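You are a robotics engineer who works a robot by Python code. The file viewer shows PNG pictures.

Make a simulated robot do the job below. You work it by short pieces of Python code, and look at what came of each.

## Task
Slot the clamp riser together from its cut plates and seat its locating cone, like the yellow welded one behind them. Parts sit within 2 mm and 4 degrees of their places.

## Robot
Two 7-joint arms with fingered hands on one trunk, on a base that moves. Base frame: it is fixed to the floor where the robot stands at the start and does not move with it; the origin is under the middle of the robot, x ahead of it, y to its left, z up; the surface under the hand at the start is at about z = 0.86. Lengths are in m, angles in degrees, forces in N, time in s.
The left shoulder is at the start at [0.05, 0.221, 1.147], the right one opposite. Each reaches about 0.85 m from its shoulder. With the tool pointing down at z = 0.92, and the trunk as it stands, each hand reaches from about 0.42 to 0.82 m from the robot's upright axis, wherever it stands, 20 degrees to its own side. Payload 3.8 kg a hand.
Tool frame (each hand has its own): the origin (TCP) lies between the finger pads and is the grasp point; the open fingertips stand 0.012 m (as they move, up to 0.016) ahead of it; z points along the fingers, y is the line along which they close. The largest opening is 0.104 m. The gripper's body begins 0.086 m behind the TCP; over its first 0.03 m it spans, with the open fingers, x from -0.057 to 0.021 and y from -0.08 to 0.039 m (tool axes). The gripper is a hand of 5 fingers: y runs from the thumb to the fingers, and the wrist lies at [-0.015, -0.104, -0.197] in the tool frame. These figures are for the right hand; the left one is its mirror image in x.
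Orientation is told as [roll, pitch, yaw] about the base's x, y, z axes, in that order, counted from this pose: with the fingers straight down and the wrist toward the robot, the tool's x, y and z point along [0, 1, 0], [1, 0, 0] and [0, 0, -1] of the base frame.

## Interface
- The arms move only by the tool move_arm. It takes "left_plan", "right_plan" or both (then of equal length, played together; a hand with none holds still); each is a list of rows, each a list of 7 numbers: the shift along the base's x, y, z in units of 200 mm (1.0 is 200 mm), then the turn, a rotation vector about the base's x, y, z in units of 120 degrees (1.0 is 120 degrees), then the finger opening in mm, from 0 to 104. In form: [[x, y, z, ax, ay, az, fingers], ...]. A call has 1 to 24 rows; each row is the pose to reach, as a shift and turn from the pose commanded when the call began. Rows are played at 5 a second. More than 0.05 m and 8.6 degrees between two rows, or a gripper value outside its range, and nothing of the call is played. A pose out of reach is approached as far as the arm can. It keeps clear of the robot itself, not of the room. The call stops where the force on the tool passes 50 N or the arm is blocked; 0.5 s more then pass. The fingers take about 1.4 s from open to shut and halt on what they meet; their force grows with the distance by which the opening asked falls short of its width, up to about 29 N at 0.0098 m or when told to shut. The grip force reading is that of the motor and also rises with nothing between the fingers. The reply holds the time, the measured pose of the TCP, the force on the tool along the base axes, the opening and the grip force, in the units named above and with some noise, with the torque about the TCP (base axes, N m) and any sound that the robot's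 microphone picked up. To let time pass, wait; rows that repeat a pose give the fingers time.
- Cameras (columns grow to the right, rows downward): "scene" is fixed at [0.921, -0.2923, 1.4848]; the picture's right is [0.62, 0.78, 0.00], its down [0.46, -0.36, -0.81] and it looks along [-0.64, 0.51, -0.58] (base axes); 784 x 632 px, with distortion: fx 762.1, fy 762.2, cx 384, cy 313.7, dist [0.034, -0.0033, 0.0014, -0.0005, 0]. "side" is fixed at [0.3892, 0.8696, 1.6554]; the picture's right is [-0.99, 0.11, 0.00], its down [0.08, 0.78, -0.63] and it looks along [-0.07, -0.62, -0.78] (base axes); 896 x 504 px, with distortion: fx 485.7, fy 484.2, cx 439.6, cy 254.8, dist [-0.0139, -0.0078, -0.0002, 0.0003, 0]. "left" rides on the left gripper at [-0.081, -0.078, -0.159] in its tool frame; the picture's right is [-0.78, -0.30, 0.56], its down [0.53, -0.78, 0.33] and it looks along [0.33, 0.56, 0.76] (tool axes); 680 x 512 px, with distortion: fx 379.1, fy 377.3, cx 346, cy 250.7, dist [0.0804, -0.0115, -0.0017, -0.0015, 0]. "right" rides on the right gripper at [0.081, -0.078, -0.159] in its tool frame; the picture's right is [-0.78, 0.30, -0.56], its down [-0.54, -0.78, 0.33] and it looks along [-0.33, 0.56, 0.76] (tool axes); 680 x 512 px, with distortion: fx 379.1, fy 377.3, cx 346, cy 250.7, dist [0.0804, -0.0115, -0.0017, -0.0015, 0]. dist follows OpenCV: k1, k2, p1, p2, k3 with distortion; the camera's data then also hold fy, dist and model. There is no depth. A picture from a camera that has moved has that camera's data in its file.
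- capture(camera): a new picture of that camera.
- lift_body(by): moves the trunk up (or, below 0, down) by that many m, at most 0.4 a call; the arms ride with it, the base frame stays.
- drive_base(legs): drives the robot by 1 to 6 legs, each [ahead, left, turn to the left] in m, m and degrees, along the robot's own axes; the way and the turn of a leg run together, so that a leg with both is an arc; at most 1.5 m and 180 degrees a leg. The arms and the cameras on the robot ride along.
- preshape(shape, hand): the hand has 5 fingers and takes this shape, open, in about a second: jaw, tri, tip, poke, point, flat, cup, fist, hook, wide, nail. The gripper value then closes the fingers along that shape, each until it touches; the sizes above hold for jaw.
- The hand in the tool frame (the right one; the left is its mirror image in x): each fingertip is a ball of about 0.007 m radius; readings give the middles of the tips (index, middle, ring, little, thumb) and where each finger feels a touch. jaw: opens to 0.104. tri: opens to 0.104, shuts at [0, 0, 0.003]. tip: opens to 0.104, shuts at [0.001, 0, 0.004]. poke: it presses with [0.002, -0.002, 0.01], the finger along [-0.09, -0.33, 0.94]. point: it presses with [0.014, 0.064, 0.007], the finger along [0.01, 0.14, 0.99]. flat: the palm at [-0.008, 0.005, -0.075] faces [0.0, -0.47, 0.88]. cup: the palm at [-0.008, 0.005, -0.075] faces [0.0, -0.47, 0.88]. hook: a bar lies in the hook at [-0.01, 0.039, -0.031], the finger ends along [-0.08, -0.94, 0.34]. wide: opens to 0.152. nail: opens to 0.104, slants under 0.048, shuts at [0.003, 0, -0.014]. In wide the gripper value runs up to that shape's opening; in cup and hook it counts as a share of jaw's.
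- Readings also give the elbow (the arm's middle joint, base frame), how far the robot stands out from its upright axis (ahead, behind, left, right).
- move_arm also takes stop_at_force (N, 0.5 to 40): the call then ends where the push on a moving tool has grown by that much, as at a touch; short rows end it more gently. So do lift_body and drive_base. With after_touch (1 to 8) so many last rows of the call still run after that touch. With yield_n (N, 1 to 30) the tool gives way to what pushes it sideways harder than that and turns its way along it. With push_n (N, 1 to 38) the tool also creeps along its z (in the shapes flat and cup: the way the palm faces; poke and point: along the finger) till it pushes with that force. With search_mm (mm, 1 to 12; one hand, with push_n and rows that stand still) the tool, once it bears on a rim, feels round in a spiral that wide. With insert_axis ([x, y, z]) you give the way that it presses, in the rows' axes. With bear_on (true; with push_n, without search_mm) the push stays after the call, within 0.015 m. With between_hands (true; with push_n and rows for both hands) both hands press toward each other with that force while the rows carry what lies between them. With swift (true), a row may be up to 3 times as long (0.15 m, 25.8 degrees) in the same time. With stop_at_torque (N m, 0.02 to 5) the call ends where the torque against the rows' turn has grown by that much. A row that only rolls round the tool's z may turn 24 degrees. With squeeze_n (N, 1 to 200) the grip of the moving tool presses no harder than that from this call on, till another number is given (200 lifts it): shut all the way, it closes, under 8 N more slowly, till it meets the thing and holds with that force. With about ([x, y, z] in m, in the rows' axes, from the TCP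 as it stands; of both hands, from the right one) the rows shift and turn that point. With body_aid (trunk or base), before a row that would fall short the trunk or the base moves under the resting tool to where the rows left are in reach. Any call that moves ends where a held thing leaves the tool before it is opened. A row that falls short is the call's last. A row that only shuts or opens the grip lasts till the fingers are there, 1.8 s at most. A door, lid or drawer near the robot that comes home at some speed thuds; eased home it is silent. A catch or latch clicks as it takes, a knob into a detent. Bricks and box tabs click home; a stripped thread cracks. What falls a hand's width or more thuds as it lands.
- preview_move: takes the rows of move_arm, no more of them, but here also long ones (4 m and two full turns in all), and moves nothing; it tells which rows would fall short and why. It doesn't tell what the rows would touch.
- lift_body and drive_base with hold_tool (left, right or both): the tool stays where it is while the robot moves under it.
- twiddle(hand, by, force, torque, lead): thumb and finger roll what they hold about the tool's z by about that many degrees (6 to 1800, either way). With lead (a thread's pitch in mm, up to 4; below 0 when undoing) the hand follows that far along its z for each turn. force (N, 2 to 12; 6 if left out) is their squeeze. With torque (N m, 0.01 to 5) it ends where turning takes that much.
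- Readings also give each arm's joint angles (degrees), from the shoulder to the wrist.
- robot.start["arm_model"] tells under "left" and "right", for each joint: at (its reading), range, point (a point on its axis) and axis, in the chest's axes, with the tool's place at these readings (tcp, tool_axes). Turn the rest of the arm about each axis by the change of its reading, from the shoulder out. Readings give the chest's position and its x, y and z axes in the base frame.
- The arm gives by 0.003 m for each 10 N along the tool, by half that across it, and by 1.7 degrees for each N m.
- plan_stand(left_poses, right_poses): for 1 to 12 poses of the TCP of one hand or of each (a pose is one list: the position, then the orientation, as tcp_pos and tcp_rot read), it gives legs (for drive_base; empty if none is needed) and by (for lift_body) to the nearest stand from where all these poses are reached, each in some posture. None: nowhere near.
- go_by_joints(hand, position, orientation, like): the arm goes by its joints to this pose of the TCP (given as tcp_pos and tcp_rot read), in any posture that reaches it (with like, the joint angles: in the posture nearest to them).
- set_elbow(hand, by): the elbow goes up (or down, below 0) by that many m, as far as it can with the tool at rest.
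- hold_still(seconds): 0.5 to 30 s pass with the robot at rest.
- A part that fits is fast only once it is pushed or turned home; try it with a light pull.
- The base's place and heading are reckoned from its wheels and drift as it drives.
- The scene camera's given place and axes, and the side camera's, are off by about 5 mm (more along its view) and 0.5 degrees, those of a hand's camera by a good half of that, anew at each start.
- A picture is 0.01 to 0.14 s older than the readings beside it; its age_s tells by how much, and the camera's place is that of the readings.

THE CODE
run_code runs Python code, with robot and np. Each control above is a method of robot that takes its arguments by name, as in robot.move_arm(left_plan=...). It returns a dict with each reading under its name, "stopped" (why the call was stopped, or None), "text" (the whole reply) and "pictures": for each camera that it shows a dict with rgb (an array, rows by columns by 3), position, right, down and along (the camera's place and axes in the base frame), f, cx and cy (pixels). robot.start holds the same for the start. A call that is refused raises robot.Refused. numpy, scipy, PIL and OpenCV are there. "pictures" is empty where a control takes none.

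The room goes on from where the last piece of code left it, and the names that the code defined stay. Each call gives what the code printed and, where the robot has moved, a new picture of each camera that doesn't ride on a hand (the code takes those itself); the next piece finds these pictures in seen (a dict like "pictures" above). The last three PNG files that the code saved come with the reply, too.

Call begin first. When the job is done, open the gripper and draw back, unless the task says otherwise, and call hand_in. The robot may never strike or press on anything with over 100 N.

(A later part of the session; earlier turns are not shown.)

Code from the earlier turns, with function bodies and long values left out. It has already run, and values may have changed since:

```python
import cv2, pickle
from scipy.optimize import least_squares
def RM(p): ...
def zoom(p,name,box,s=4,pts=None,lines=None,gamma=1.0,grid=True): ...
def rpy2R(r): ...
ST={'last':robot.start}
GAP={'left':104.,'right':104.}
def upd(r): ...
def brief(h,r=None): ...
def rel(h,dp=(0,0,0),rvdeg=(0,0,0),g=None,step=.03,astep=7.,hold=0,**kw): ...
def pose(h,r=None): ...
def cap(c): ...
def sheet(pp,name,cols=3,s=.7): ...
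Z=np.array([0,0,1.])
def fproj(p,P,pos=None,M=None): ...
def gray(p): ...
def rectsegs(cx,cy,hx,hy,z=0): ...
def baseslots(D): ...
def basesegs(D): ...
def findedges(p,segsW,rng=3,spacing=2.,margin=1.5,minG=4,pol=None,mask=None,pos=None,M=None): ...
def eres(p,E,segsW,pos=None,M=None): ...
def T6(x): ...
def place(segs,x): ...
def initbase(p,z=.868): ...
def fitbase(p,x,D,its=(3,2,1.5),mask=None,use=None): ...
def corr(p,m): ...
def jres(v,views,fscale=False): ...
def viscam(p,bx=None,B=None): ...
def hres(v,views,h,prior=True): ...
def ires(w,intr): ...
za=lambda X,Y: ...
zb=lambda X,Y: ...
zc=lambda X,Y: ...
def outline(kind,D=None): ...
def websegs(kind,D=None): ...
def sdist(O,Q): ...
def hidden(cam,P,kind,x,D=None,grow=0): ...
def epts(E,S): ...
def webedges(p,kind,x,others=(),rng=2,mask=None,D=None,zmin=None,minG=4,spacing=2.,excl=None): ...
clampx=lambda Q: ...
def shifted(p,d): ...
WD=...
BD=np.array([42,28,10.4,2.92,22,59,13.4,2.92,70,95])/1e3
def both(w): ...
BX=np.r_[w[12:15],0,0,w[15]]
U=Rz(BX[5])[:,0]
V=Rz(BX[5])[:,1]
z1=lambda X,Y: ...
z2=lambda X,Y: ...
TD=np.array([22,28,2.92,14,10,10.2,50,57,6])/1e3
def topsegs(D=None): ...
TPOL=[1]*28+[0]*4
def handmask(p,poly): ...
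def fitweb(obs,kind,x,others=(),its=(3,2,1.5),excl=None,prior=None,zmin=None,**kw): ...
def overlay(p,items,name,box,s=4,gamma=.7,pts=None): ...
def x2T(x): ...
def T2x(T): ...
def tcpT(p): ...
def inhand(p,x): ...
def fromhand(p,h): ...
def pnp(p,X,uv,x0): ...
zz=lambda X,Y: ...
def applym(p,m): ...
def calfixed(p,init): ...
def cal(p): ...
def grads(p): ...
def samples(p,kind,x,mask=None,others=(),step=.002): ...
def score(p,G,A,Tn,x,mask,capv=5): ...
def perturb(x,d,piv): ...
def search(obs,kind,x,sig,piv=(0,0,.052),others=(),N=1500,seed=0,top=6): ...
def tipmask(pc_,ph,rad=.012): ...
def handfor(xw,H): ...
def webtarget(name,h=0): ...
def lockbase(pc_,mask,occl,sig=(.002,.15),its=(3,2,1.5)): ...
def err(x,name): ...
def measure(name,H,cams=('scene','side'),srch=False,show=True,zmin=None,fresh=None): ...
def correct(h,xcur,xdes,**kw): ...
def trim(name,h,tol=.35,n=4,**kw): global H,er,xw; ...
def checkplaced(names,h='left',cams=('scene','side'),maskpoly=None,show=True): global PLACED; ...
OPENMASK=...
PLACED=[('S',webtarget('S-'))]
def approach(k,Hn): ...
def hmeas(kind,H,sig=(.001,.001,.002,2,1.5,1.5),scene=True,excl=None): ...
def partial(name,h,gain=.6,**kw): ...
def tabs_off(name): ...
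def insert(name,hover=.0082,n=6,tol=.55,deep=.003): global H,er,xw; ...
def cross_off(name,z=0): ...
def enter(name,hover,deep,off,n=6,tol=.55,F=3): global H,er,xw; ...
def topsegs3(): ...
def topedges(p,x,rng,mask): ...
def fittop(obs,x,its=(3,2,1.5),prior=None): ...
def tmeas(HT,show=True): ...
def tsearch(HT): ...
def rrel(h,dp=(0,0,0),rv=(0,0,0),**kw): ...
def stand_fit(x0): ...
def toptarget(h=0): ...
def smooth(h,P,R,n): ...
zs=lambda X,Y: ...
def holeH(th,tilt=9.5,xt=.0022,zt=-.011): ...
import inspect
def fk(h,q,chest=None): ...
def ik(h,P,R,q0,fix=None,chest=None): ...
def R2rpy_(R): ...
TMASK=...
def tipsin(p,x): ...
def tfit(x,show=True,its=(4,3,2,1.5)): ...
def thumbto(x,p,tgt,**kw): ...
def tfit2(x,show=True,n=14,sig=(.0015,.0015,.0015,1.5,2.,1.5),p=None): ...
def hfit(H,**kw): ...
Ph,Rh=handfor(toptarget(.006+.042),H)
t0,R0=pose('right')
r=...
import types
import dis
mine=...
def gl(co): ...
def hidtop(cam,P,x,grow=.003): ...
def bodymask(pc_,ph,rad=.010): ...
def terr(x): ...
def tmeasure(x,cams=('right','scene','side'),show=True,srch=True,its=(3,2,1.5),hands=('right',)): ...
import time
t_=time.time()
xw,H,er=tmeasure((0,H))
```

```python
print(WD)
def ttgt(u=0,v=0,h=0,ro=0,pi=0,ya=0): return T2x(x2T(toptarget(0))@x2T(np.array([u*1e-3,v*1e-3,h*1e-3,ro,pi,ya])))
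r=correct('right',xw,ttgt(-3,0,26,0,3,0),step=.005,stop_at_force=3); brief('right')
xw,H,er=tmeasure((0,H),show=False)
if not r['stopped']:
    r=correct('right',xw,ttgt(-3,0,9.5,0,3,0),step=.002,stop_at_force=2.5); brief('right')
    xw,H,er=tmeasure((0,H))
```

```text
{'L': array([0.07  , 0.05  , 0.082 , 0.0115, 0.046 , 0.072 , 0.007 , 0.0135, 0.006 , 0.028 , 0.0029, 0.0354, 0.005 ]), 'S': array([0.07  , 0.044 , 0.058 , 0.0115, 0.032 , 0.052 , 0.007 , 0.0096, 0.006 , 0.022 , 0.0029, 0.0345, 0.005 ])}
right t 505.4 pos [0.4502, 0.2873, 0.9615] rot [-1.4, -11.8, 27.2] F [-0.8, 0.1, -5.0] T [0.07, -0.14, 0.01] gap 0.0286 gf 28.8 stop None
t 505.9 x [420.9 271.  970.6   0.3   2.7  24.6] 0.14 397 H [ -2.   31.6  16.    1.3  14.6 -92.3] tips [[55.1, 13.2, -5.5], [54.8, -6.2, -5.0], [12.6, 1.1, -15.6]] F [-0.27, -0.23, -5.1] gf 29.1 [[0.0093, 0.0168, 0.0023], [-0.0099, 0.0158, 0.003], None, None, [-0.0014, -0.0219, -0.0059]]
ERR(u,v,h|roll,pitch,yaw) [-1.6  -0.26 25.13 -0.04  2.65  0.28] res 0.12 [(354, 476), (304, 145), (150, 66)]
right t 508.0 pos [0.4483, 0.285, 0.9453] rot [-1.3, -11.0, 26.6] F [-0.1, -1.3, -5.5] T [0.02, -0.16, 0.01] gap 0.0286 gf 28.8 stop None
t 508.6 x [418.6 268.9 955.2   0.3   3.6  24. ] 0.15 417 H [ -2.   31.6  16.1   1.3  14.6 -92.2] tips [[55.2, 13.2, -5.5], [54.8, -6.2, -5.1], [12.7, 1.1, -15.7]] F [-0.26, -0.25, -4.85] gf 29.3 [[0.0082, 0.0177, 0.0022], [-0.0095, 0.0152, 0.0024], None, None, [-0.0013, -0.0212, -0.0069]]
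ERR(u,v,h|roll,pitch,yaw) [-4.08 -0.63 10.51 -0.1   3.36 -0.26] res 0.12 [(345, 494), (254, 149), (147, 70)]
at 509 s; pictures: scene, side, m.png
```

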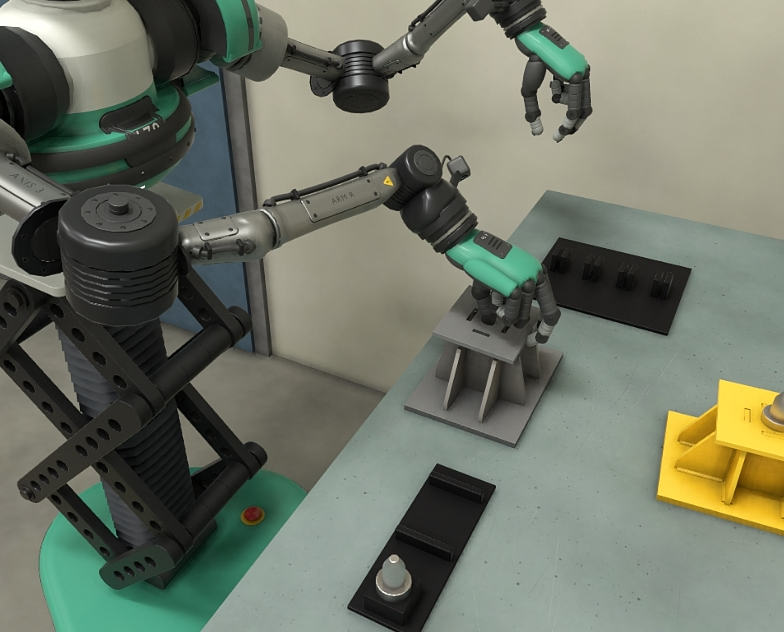

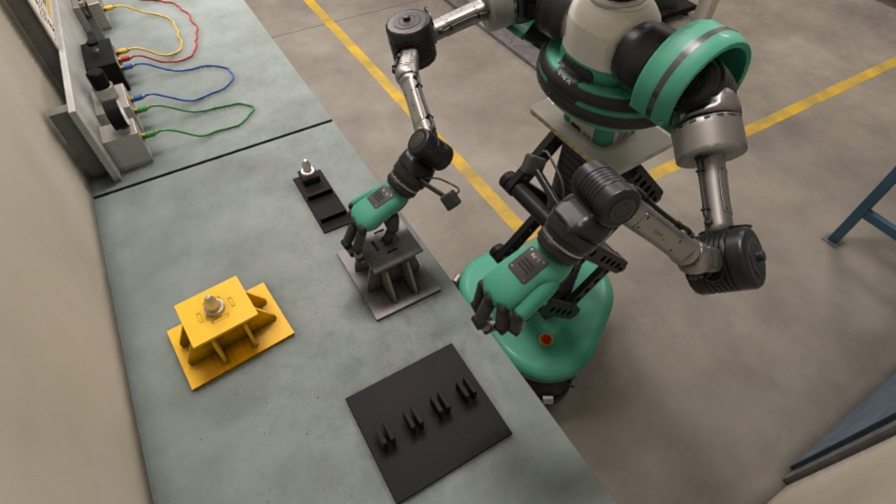

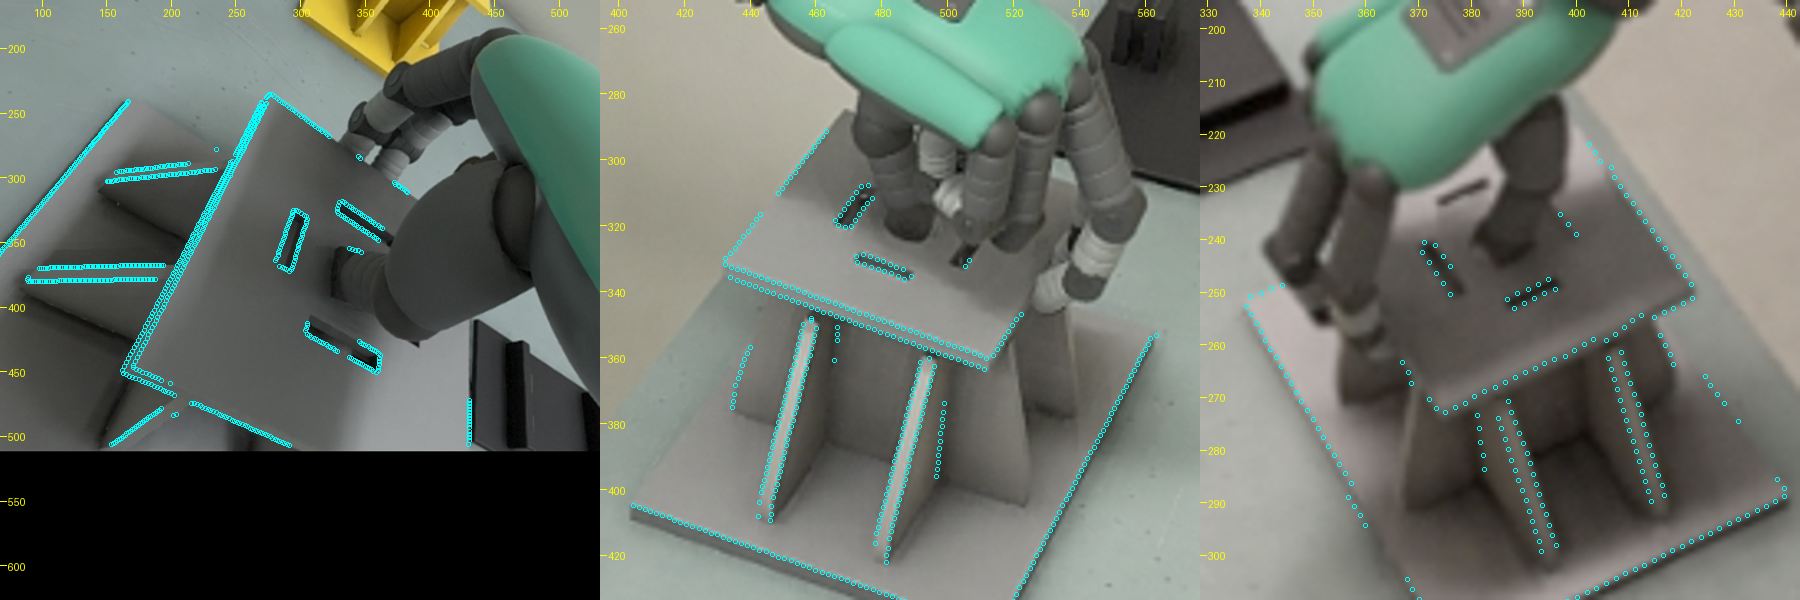

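```python
r=rel('right',[0,0,-.0015],step=.001,stop_at_force=2.5); brief('right')
r=rel('right',g=0,hold=3,squeeze_n=12); brief('right'); x,p,H=hfit(H,show=False)
r=rel('right',g=0,hold=3,squeeze_n=6); brief('right'); x,p,H=hfit(H)
```

```text
right t 509.3 pos [0.4472, 0.2861, 0.9453] rot [-1.3, -11.0, 26.7] F [0.3, 0.6, -5.6] T [0.1, -0.13, -0.02] gap 0.0286 gf 28.5 stop None
right t 510.6 pos [0.4473, 0.2859, 0.9453] rot [-1.3, -11.0, 26.6] F [0.5, -0.1, -4.1] T [0.12, -0.12, 0.0] gap 0.0293 gf 12.4 stop None
t 511.1 x [417.8 269.6 953.1   1.6   2.3  24.4] 0.13 422 H [ -2.1  33.1  14.8   2.7  13.4 -91.9] tips [[55.4, 11.3, -5.9], [56.4, -5.7, -5.8], [11.2, 0.7, -15.5]] F [0.23, 0.0, -4.56] gf 11.2 [[0.008, 0.0165, 0.0021], [-0.0094, 0.0151, 0.0029], None, None, [-0.001, -0.0239, -0.0066]]
right t 512.2 pos [0.4473, 0.2858, 0.9455] rot [-1.3, -11.0, 26.7] F [-0.8, -0.2, -4.3] T [0.08, -0.14, -0.01] gap 0.0312 gf 5.7 stop None
t 512.7 x [417.2 270.  951.5   1.1  -0.3  24.1] 0.16 441 H [ -1.5  33.8  13.1   2.1  10.9 -92.3] tips [[56.7, 11.4, -5.8], [56.8, -5.0, -6.9], [10.2, 1.2, -14.9]] F [-0.07, 0.24, -4.91] gf 6.1 [[0.0071, 0.0146, 0.0024], [-0.0083, 0.0146, 0.0025], None, None, [-0.0005, -0.0246, -0.0036]]
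at 513 s; pictures: scene, side, h.png
```

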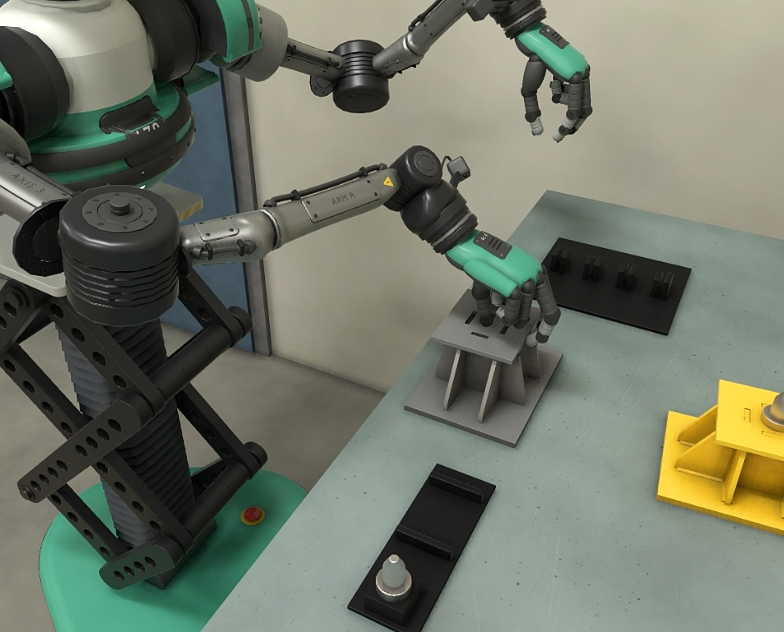

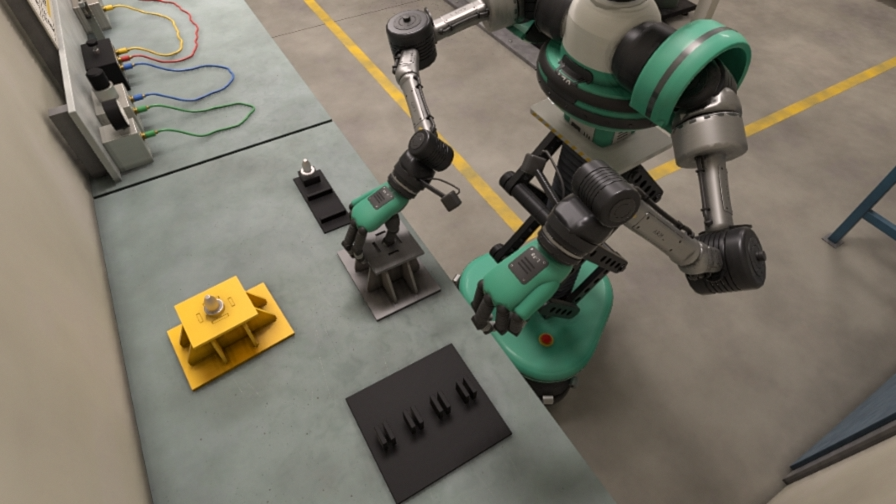

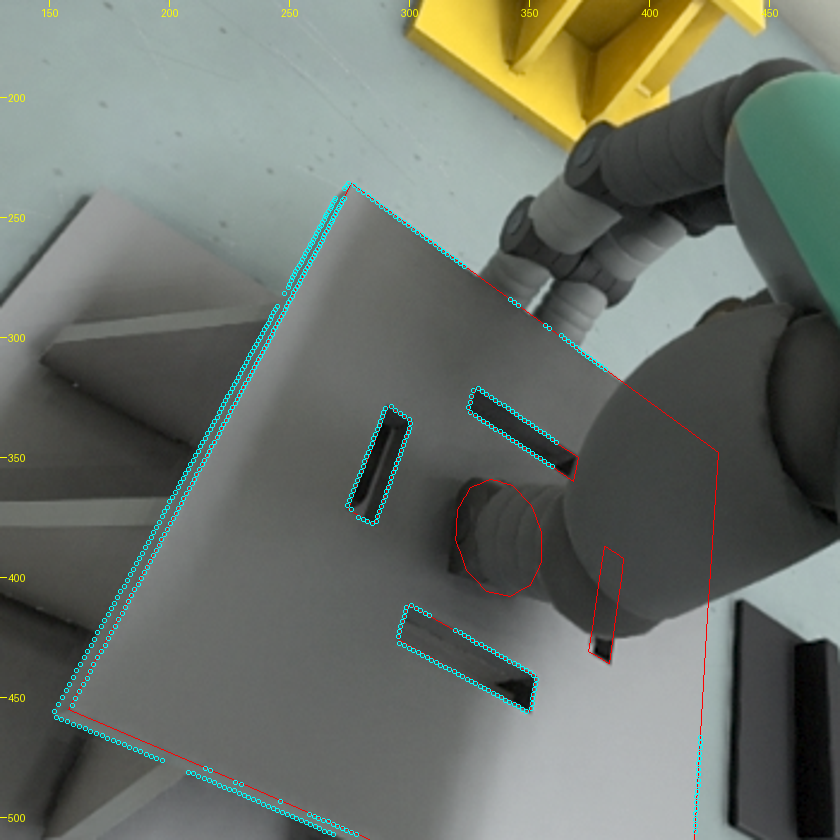

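```python
xw,H,er=tmeasure((0,H),show=False)
r=correct('right',xw,ttgt(-.5,0,8.5,0,0,0),step=.002,stop_at_force=3); brief('right')
xw,H,er=tmeasure((0,H))
```

```text
t 513.2 x [417.1 270.  951.5   1.1  -0.2  24.2] 0.16 440 H [ -1.5  33.8  13.1   2.1  10.9 -92.2] tips [[56.5, 11.9, -7.1], [56.8, -5.1, -6.8], [10.2, 1.1, -14.9]] F [-0.01, -0.3, -4.48] gf 6.0 [[0.009, 0.015, 0.0037], [-0.0078, 0.0149, 0.0027], None, None, [0.0003, -0.0243, -0.0038]]
ERR(u,v,h|roll,pitch,yaw) [-5.94  0.77  5.95  0.6  -0.25 -0.11] res 0.13 [(338, 536), (249, 160), (144, 74)]
right t 514.1 pos [0.4547, 0.2883, 0.9454] rot [-1.6, -10.8, 26.8] F [0.6, 0.4, -4.7] T [0.06, -0.15, -0.02] gap 0.0309 gf 6.1 stop None
t 514.7 x [422.4 271.7 951.4   0.4 -10.5  24.3] 0.17 401 H [ -1.4  33.2  12.5   1.5   0.4 -92.5] tips [[51.1, 11.3, -15.4], [50.8, -6.0, -14.6], [8.0, 2.1, -16.2]] F [-1.48, -0.6, -3.77] gf 6.2 [[0.009, 0.018, -0.0053], None, None, None, [0.0, -0.0226, -0.0046]]
ERR(u,v,h|roll,pitch,yaw) [ -1.35   0.34   8.36  -0.26 -11.17   0.06] res 0.16 [(340, 521), (257, 156), (139, 69)]
at 515 s; pictures: scene, side, m.png
```

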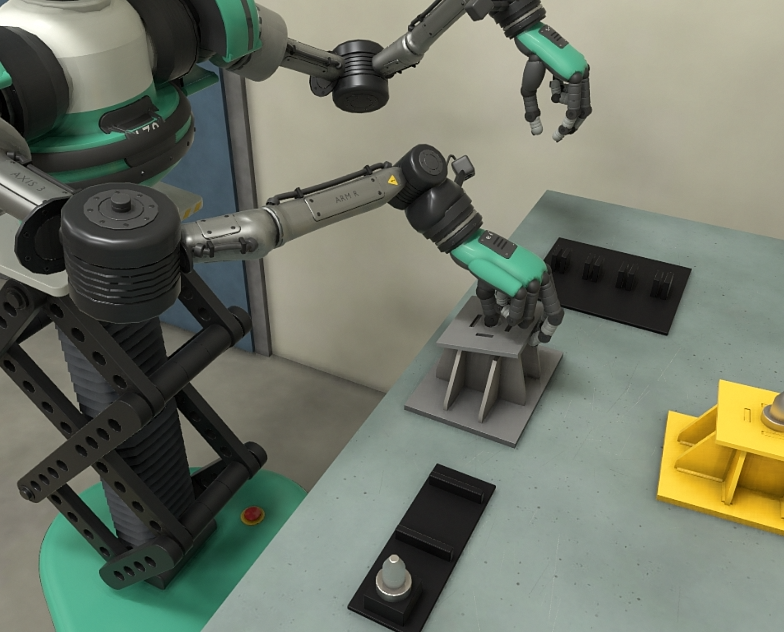

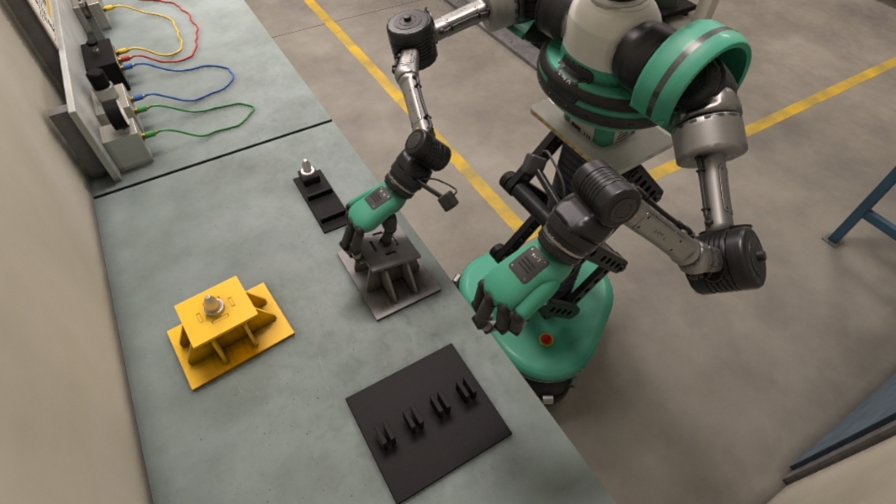

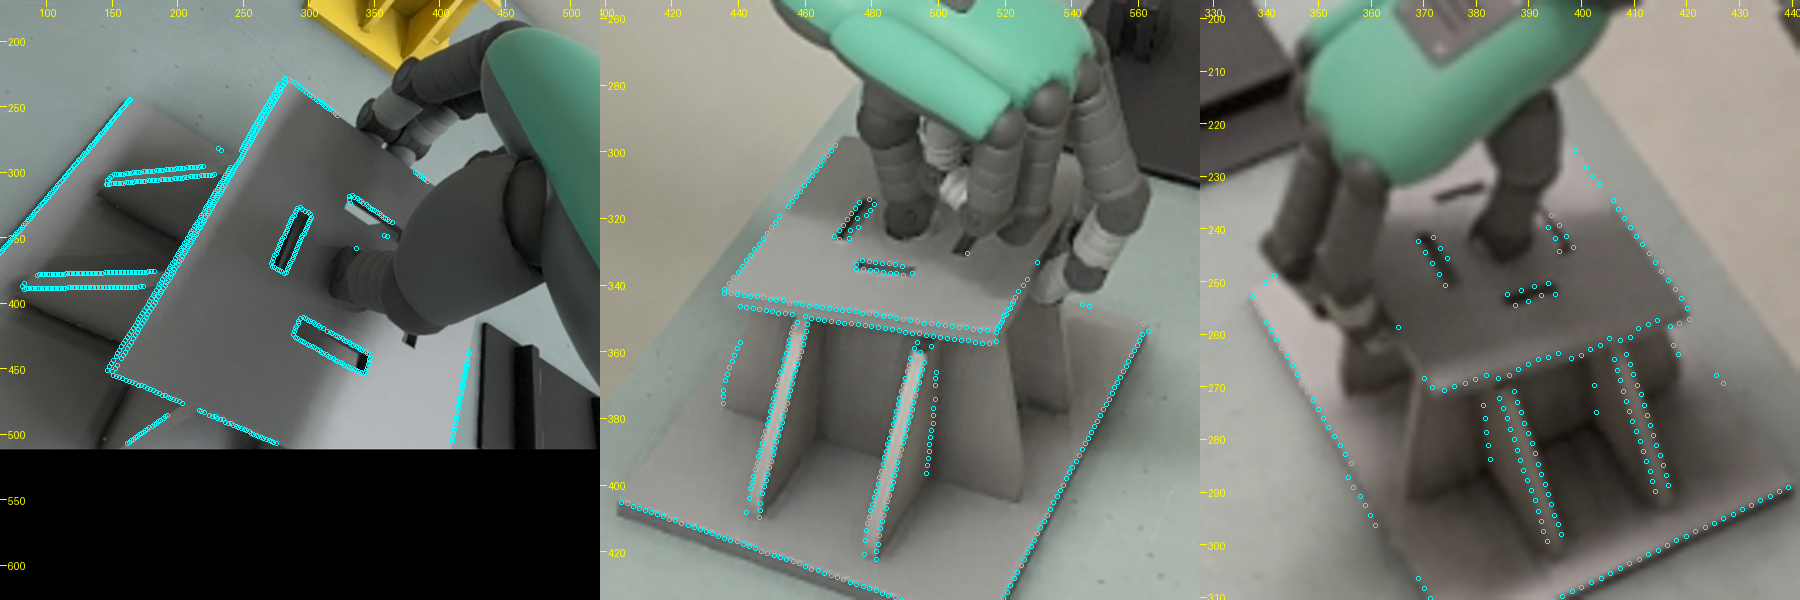

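```python
r=correct('right',xw,ttgt(-.8,0.15,4.4,-.1,-5.5,0),step=.001,astep=.8,stop_at_force=5); brief('right')
xw,H,er=tmeasure((0,H))
```

```text
right t 516.6 pos [0.4516, 0.2865, 0.9416] rot [-1.3, -5.4, 26.6] F [-2.8, -0.5, -0.6] T [0.03, -0.06, -0.07] gap 0.0245 gf 6.0 stop None
t 517.1 x [421.4 272.1 950.5   0.5  -7.   23.9] 0.17 401 H [ -1.   31.9  13.1   1.8  -1.7 -92.7] tips [[49.2, 11.8, -17.7], [45.7, -6.1, -17.6], [8.2, 0.6, -16.0]] F [-3.19, -0.5, -1.26] gf 5.9 [[0.01, 0.0197, -0.008], None, None, None, [-0.0001, -0.0212, -0.0065]]
ERR(u,v,h|roll,pitch,yaw) [-0.77  0.11  6.57 -0.11 -7.88 -0.19] res 0.16 [(375, 505), (258, 138), (136, 72)]
at 517 s; pictures: scene, side, m.png
```

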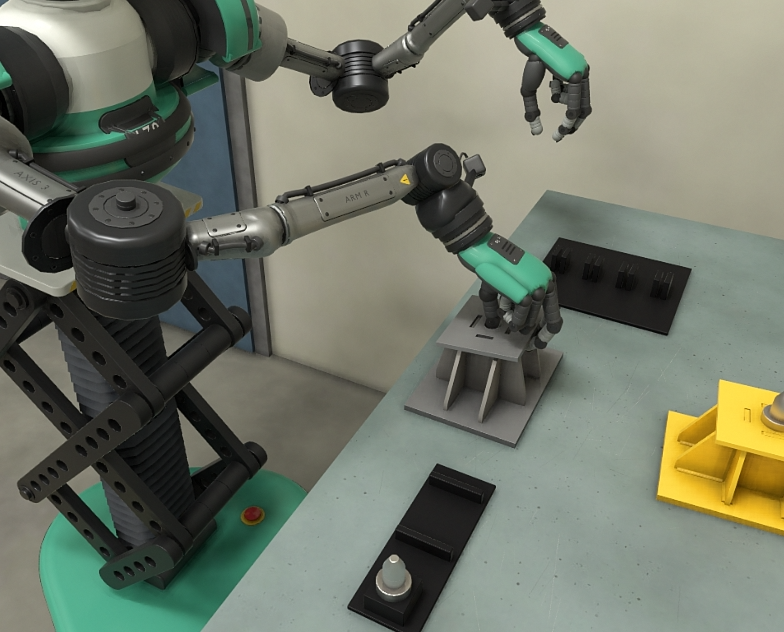

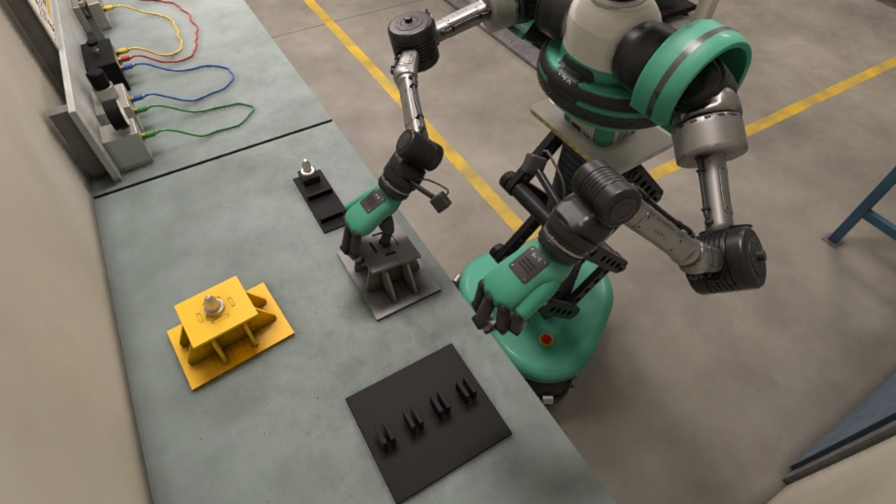

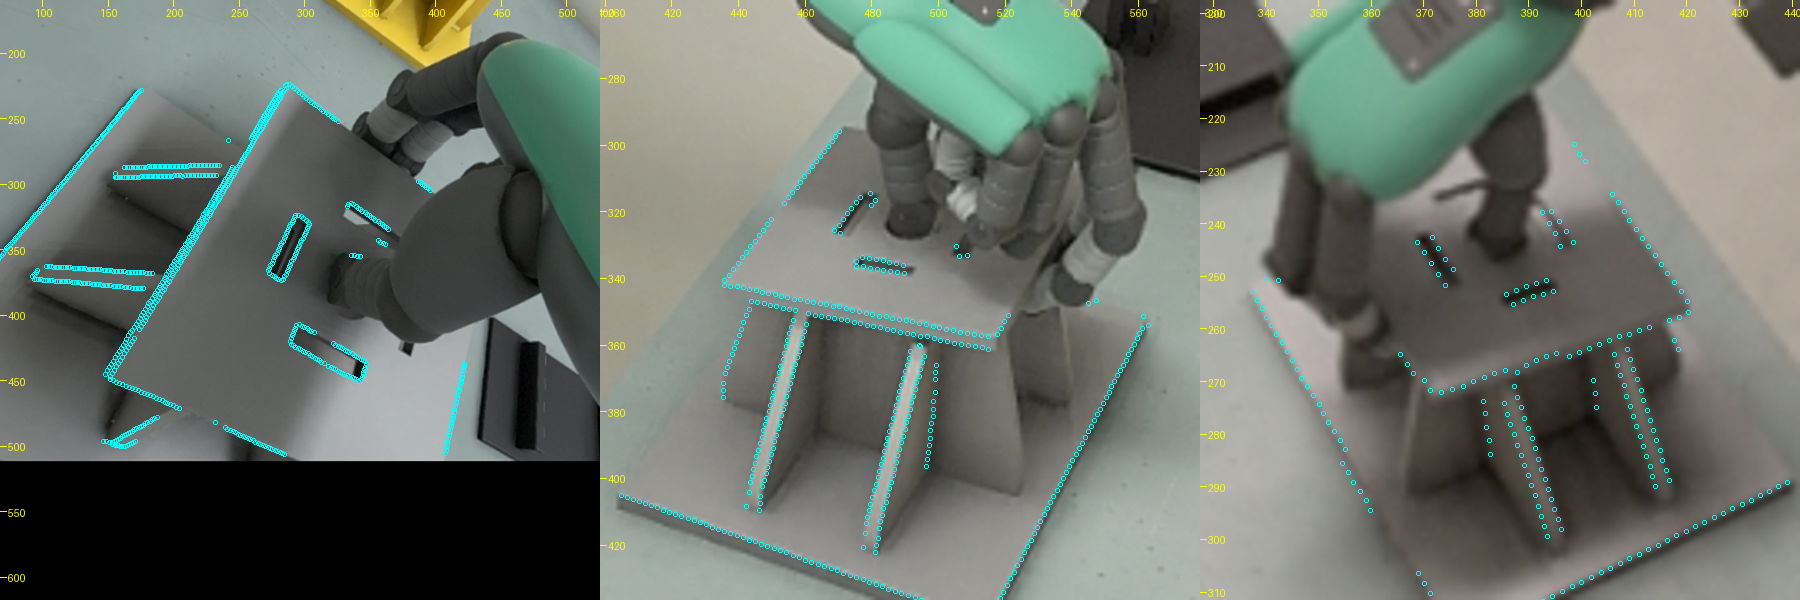

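```python
rows=[[0,0,0,0,0,0,g] for g in (28,31,34,37,40,40)]
GAP['right']=40; r=upd(robot.move_arm(right_plan=rows)); brief('right'); print([l for l in r['text'].split('\n') if 'sound' in l or 'hear' in l])
p=cap('right')
best=None
for xx in (xw,ttgt(0,0,0),ttgt(-.5,0,4,0,-5,0)):
    x,_=tfit2(xx,show=False,p=p,n=3)
    pc=cal(p); _,EE,e=fittop([(pc,handmask(p,TMASK))],x,its=(1.5,)); sc=len(EE[0])/e
    if best is None or sc>best[0]: best=(sc,x)
xw,H,er=tmeasure(best[1])
```

```text
right t 519.7 pos [0.4517, 0.2862, 0.9417] rot [-1.4, -5.1, 26.7] F [1.0, -1.0, -0.4] T [0.02, -0.01, 0.0] gap 0.0425 gf 0.0 stop None
[]
t 520.2 x [413.7 273.7 967.6  -1.2  12.1  21.7] 0.13 249 H [  3.7  36.4  30.7  -0.1  17.5 -94.6] tips [[69.7, 10.2, -14.7], [71.0, -7.1, -14.1], [17.8, -3.3, -31.0]] F [-0.75, -0.22, 0.31] gf 0.1 [None, None, None, None, [0.0003, -0.0217, 0.0004]]
t 520.2 x [420.4 272.  944.8   0.6   0.   24.3] 0.2 419 H [ -0.3  33.2   7.5   1.9   5.4 -92.3] tips [[59.9, 11.3, -6.5], [60.7, -6.0, -5.6], [5.3, -0.2, -11.2]] F [-0.75, -0.22, 0.31] gf 0.1 [None, None, None, None, [0.0003, -0.0217, 0.0004]]
t 520.2 x [414.6 274.1 967.4  -1.4  15.9  20.9] 0.13 244 H [  3.6  35.5  30.4  -0.3  21.3 -95.3] tips [[69.4, 11.1, -10.1], [70.9, -6.2, -9.4], [18.9, -3.1, -29.8]] F [-0.75, -0.22, 0.31] gf 0.1 [None, None, None, None, [0.0003, -0.0217, 0.0004]]
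t 520.7 x [421.  272.2 944.8   0.6   0.1  24.3] 0.22 387 H [ -0.2  32.7   7.6   2.    5.4 -92.3] tips [[59.5, 11.2, -6.7], [60.2, -6.1, -5.8], [5.5, 0.1, -10.3]] F [-0.33, 0.1, -0.71] gf 0.2 [None, None, None, None, [-0.0004, -0.0219, 0.0018]]
ERR(u,v,h|roll,pitch,yaw) [-0.73  0.27  0.39 -0.12 -0.74  0.11] res 0.19 [(365, 475), (246, 136), (127, 57)]
at 521 s; pictures: scene, side, m.png
```

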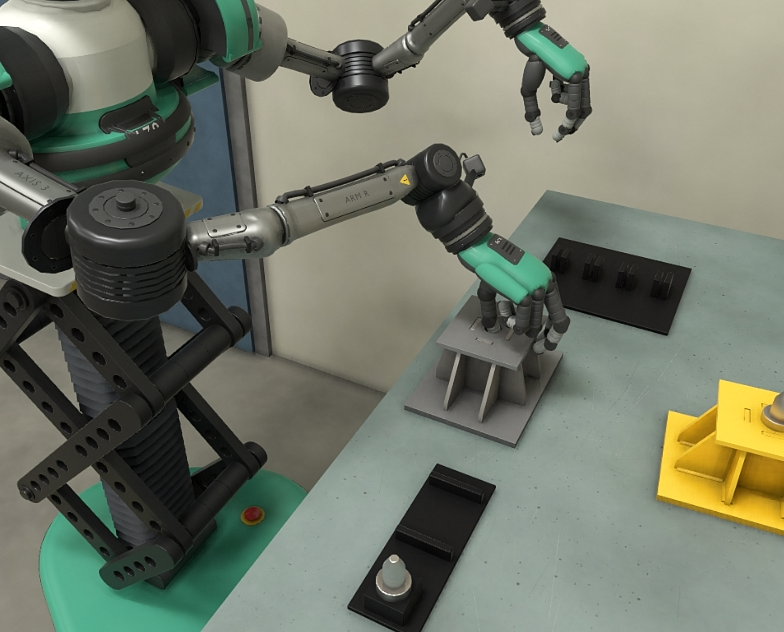

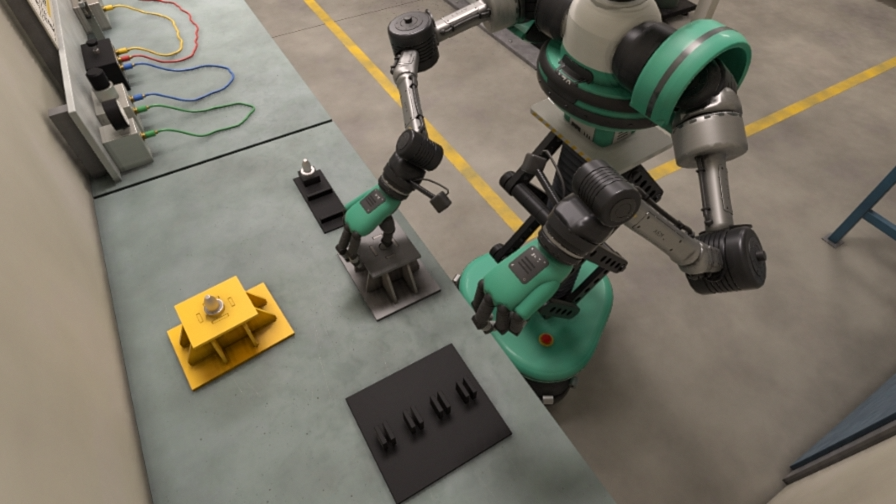

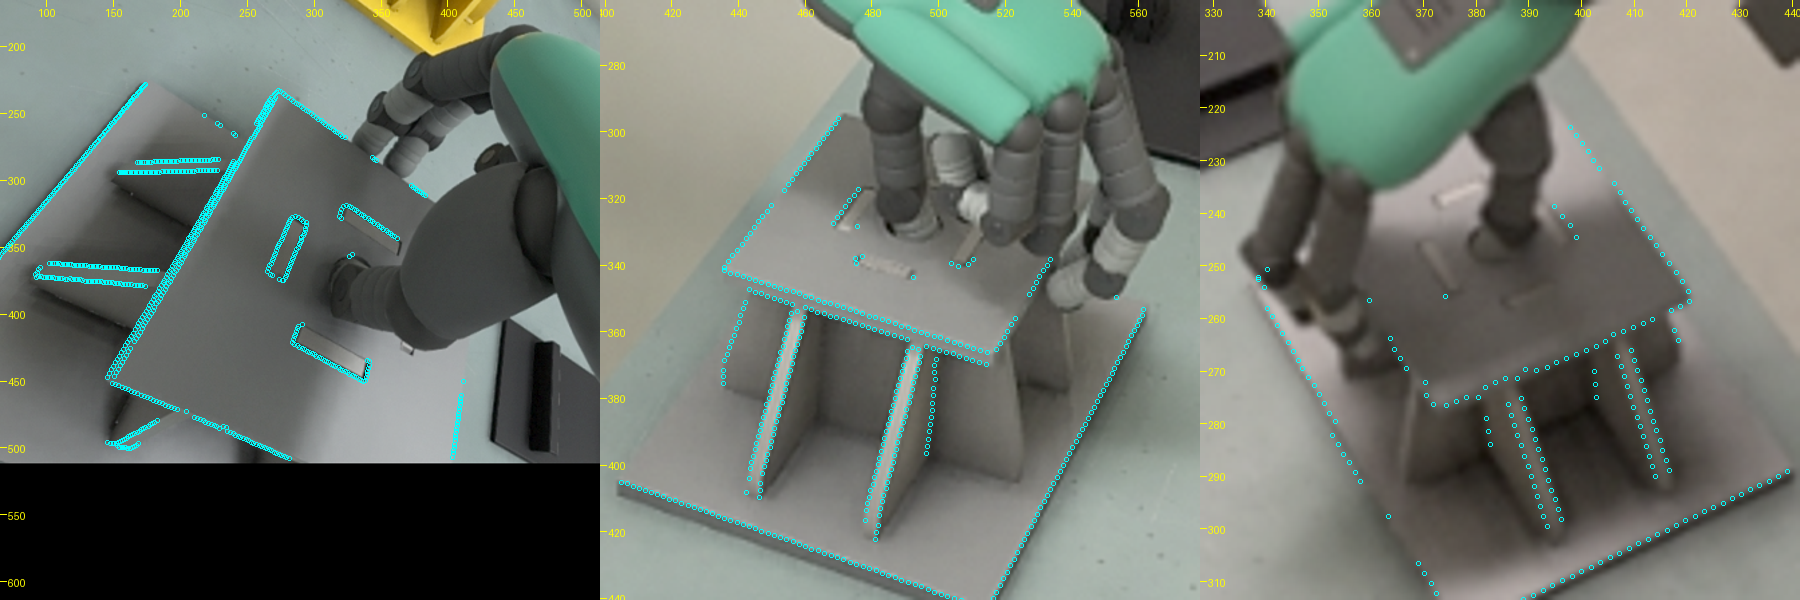

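```python
def tcur():
    p=cap('right'); pc=cal(p); x,EE,e=fittop([(pc,handmask(p,TMASK))],ttgt(-.5,.2,0),its=(3,2,1.5),prior=[.001,.001,.001,.5,.5,.5])
    print('x',np.round(terr(x)*[1e3,1e3,1e3,1,1,1],1),round(e,2),'tips',tipsin(p,x).tolist(),'F',p['rd'].get('right_mean force'),p['rd'].get('right_touch')); return x,p
x,p=tcur()
r=thumbto(x,p,[1.8,0,-6],step=.001,stop_at_force=2.5); x,p=tcur()
if not r['stopped']:
    r=thumbto(x,p,[-.3,0,0],step=.001,stop_at_force=2.5); x,p=tcur()
if not r['stopped']:
    r=thumbto(x,p,[-2,0,12],step=.002,stop_at_force=2.5); x,p=tcur()
overlay(cal(p),[('T',x)],'h.png',(130,160,480,510),2.4)
```

```text
x [-1.3  1.  -0.6  0.6  0.  -0. ] 0.2 tips [[59.4, 11.2, -6.8], [60.2, -6.1, -5.9], [5.5, 0.2, -10.3]] F [-0.75, -0.38, -0.51] [None, None, None, None, [0.0, -0.0224, 0.0016]]
right t 523.0 pos [0.4491, 0.286, 0.9433] rot [-1.4, -5.1, 26.7] F [-0.5, -0.4, -0.1] T [0.03, 0.02, -0.02] gap 0.0397 gf 0.1 stop None
x [-1.2  1.  -0.2  0.6  0.1  0. ] 0.2 tips [[57.4, 11.2, -4.4], [58.2, -6.1, -3.5], [3.4, 0.7, -7.5]] F [0.1, 0.45, 0.32] None
right t 525.7 pos [0.446, 0.2851, 0.9519] rot [-1.4, -5.1, 26.7] F [0.5, 1.0, 0.8] T [0.04, 0.0, -0.02] gap 0.0399 gf 0.1 stop None
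x [-1.8  0.7  0.1 -0.3  0.8 -0.3] 0.22 tips [[53.4, 10.8, 4.3], [54.2, -6.6, 4.9], [-0.6, 0.1, 0.3]] F [0.41, 0.02, 0.67] [[0.0092, 0.0231, 0.0092], None, None, None, None]
right t 527.7 pos [0.4453, 0.2836, 0.962] rot [-1.4, -5.2, 26.7] F [0.1, 0.8, 1.1] T [0.0, -0.02, -0.03] gap 0.0395 gf 0.1 stop None
x [-1.1  1.   1.8  0.2  0.6 -0.1] 0.2 tips [[53.7, 10.1, 14.8], [53.7, -6.7, 15.1], [-1.1, 0.0, 10.5]] F [0.2, -0.35, -0.07] None
at 528 s; pictures: scene, side, h.png
```

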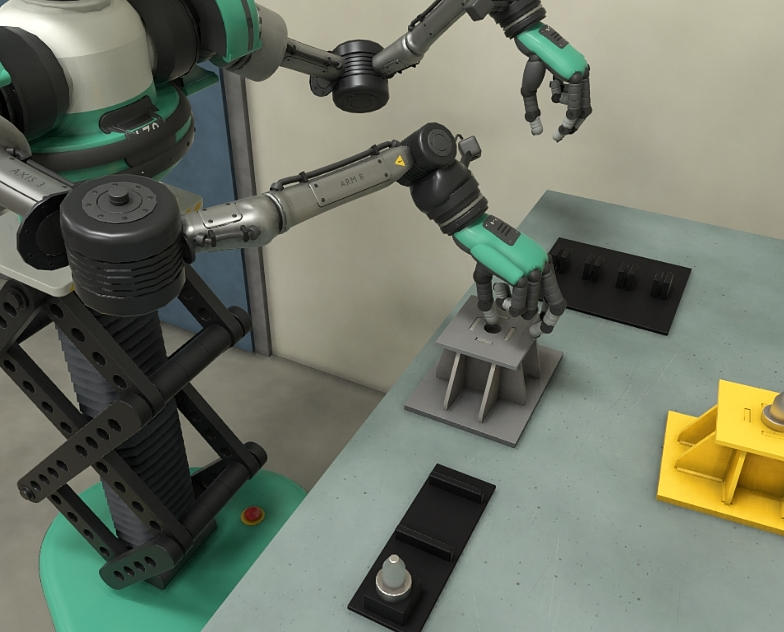

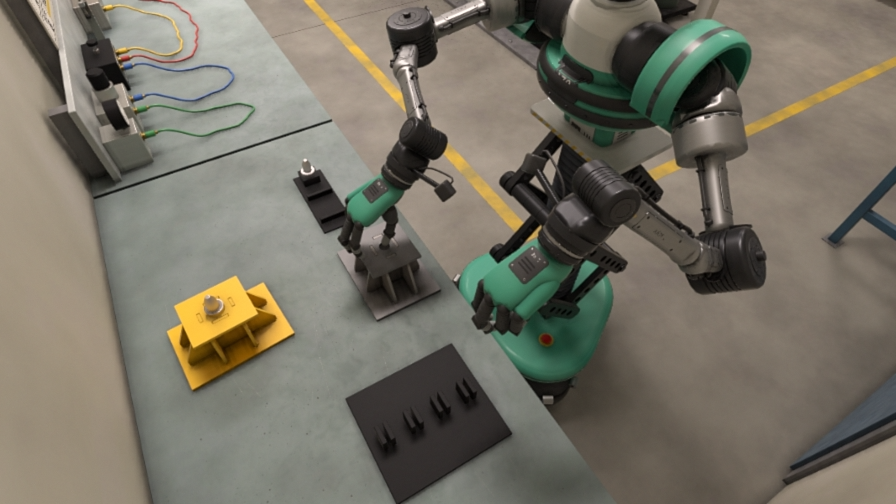

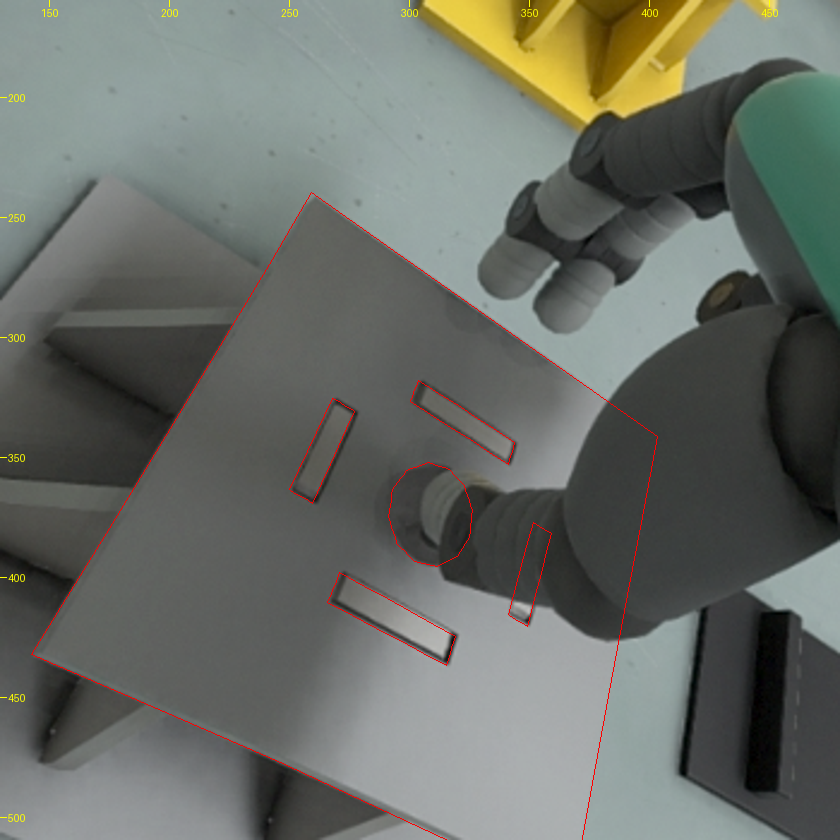

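```python
r=rel('right',[0,0,.05]-V*.03,step=.02); brief('right')
TPOL_OLD=list(TPOL)
xw,_,er=tmeasure(ttgt(0,0,0),srch=False)
ps=ST['tpics']['scene']; pd=ST['tpics']['side']
a=zoom(ps,None,(400,280,580,460),4); b=zoom(ps,None,(330,530,450,632),6); c=zoom(pd,None,(170,260,280,370),6.5); d=zoom(ps,None,(690,360,784,470),6.5)
sheet([a.resize((720,720)),b.resize((720,612)).crop((0,0,720,720)),c.resize((720,720)),d.crop((0,0,720,720))],'z.png',cols=2,s=.9)
```

```text
right t 529.4 pos [0.4587, 0.2571, 1.0137] rot [-1.5, -5.2, 26.7] F [-0.3, 0.7, 0.6] T [0.01, 0.01, -0.04] gap 0.0395 gf 0.1 stop None
ERR(u,v,h|roll,pitch,yaw) [-0.32  0.1  -0.21 -0.09 -0.37  0.2 ] res 0.2 [(307, 603), (245, 200), (133, 98)]
at 530 s; pictures: scene, side, m.png, z.png
```

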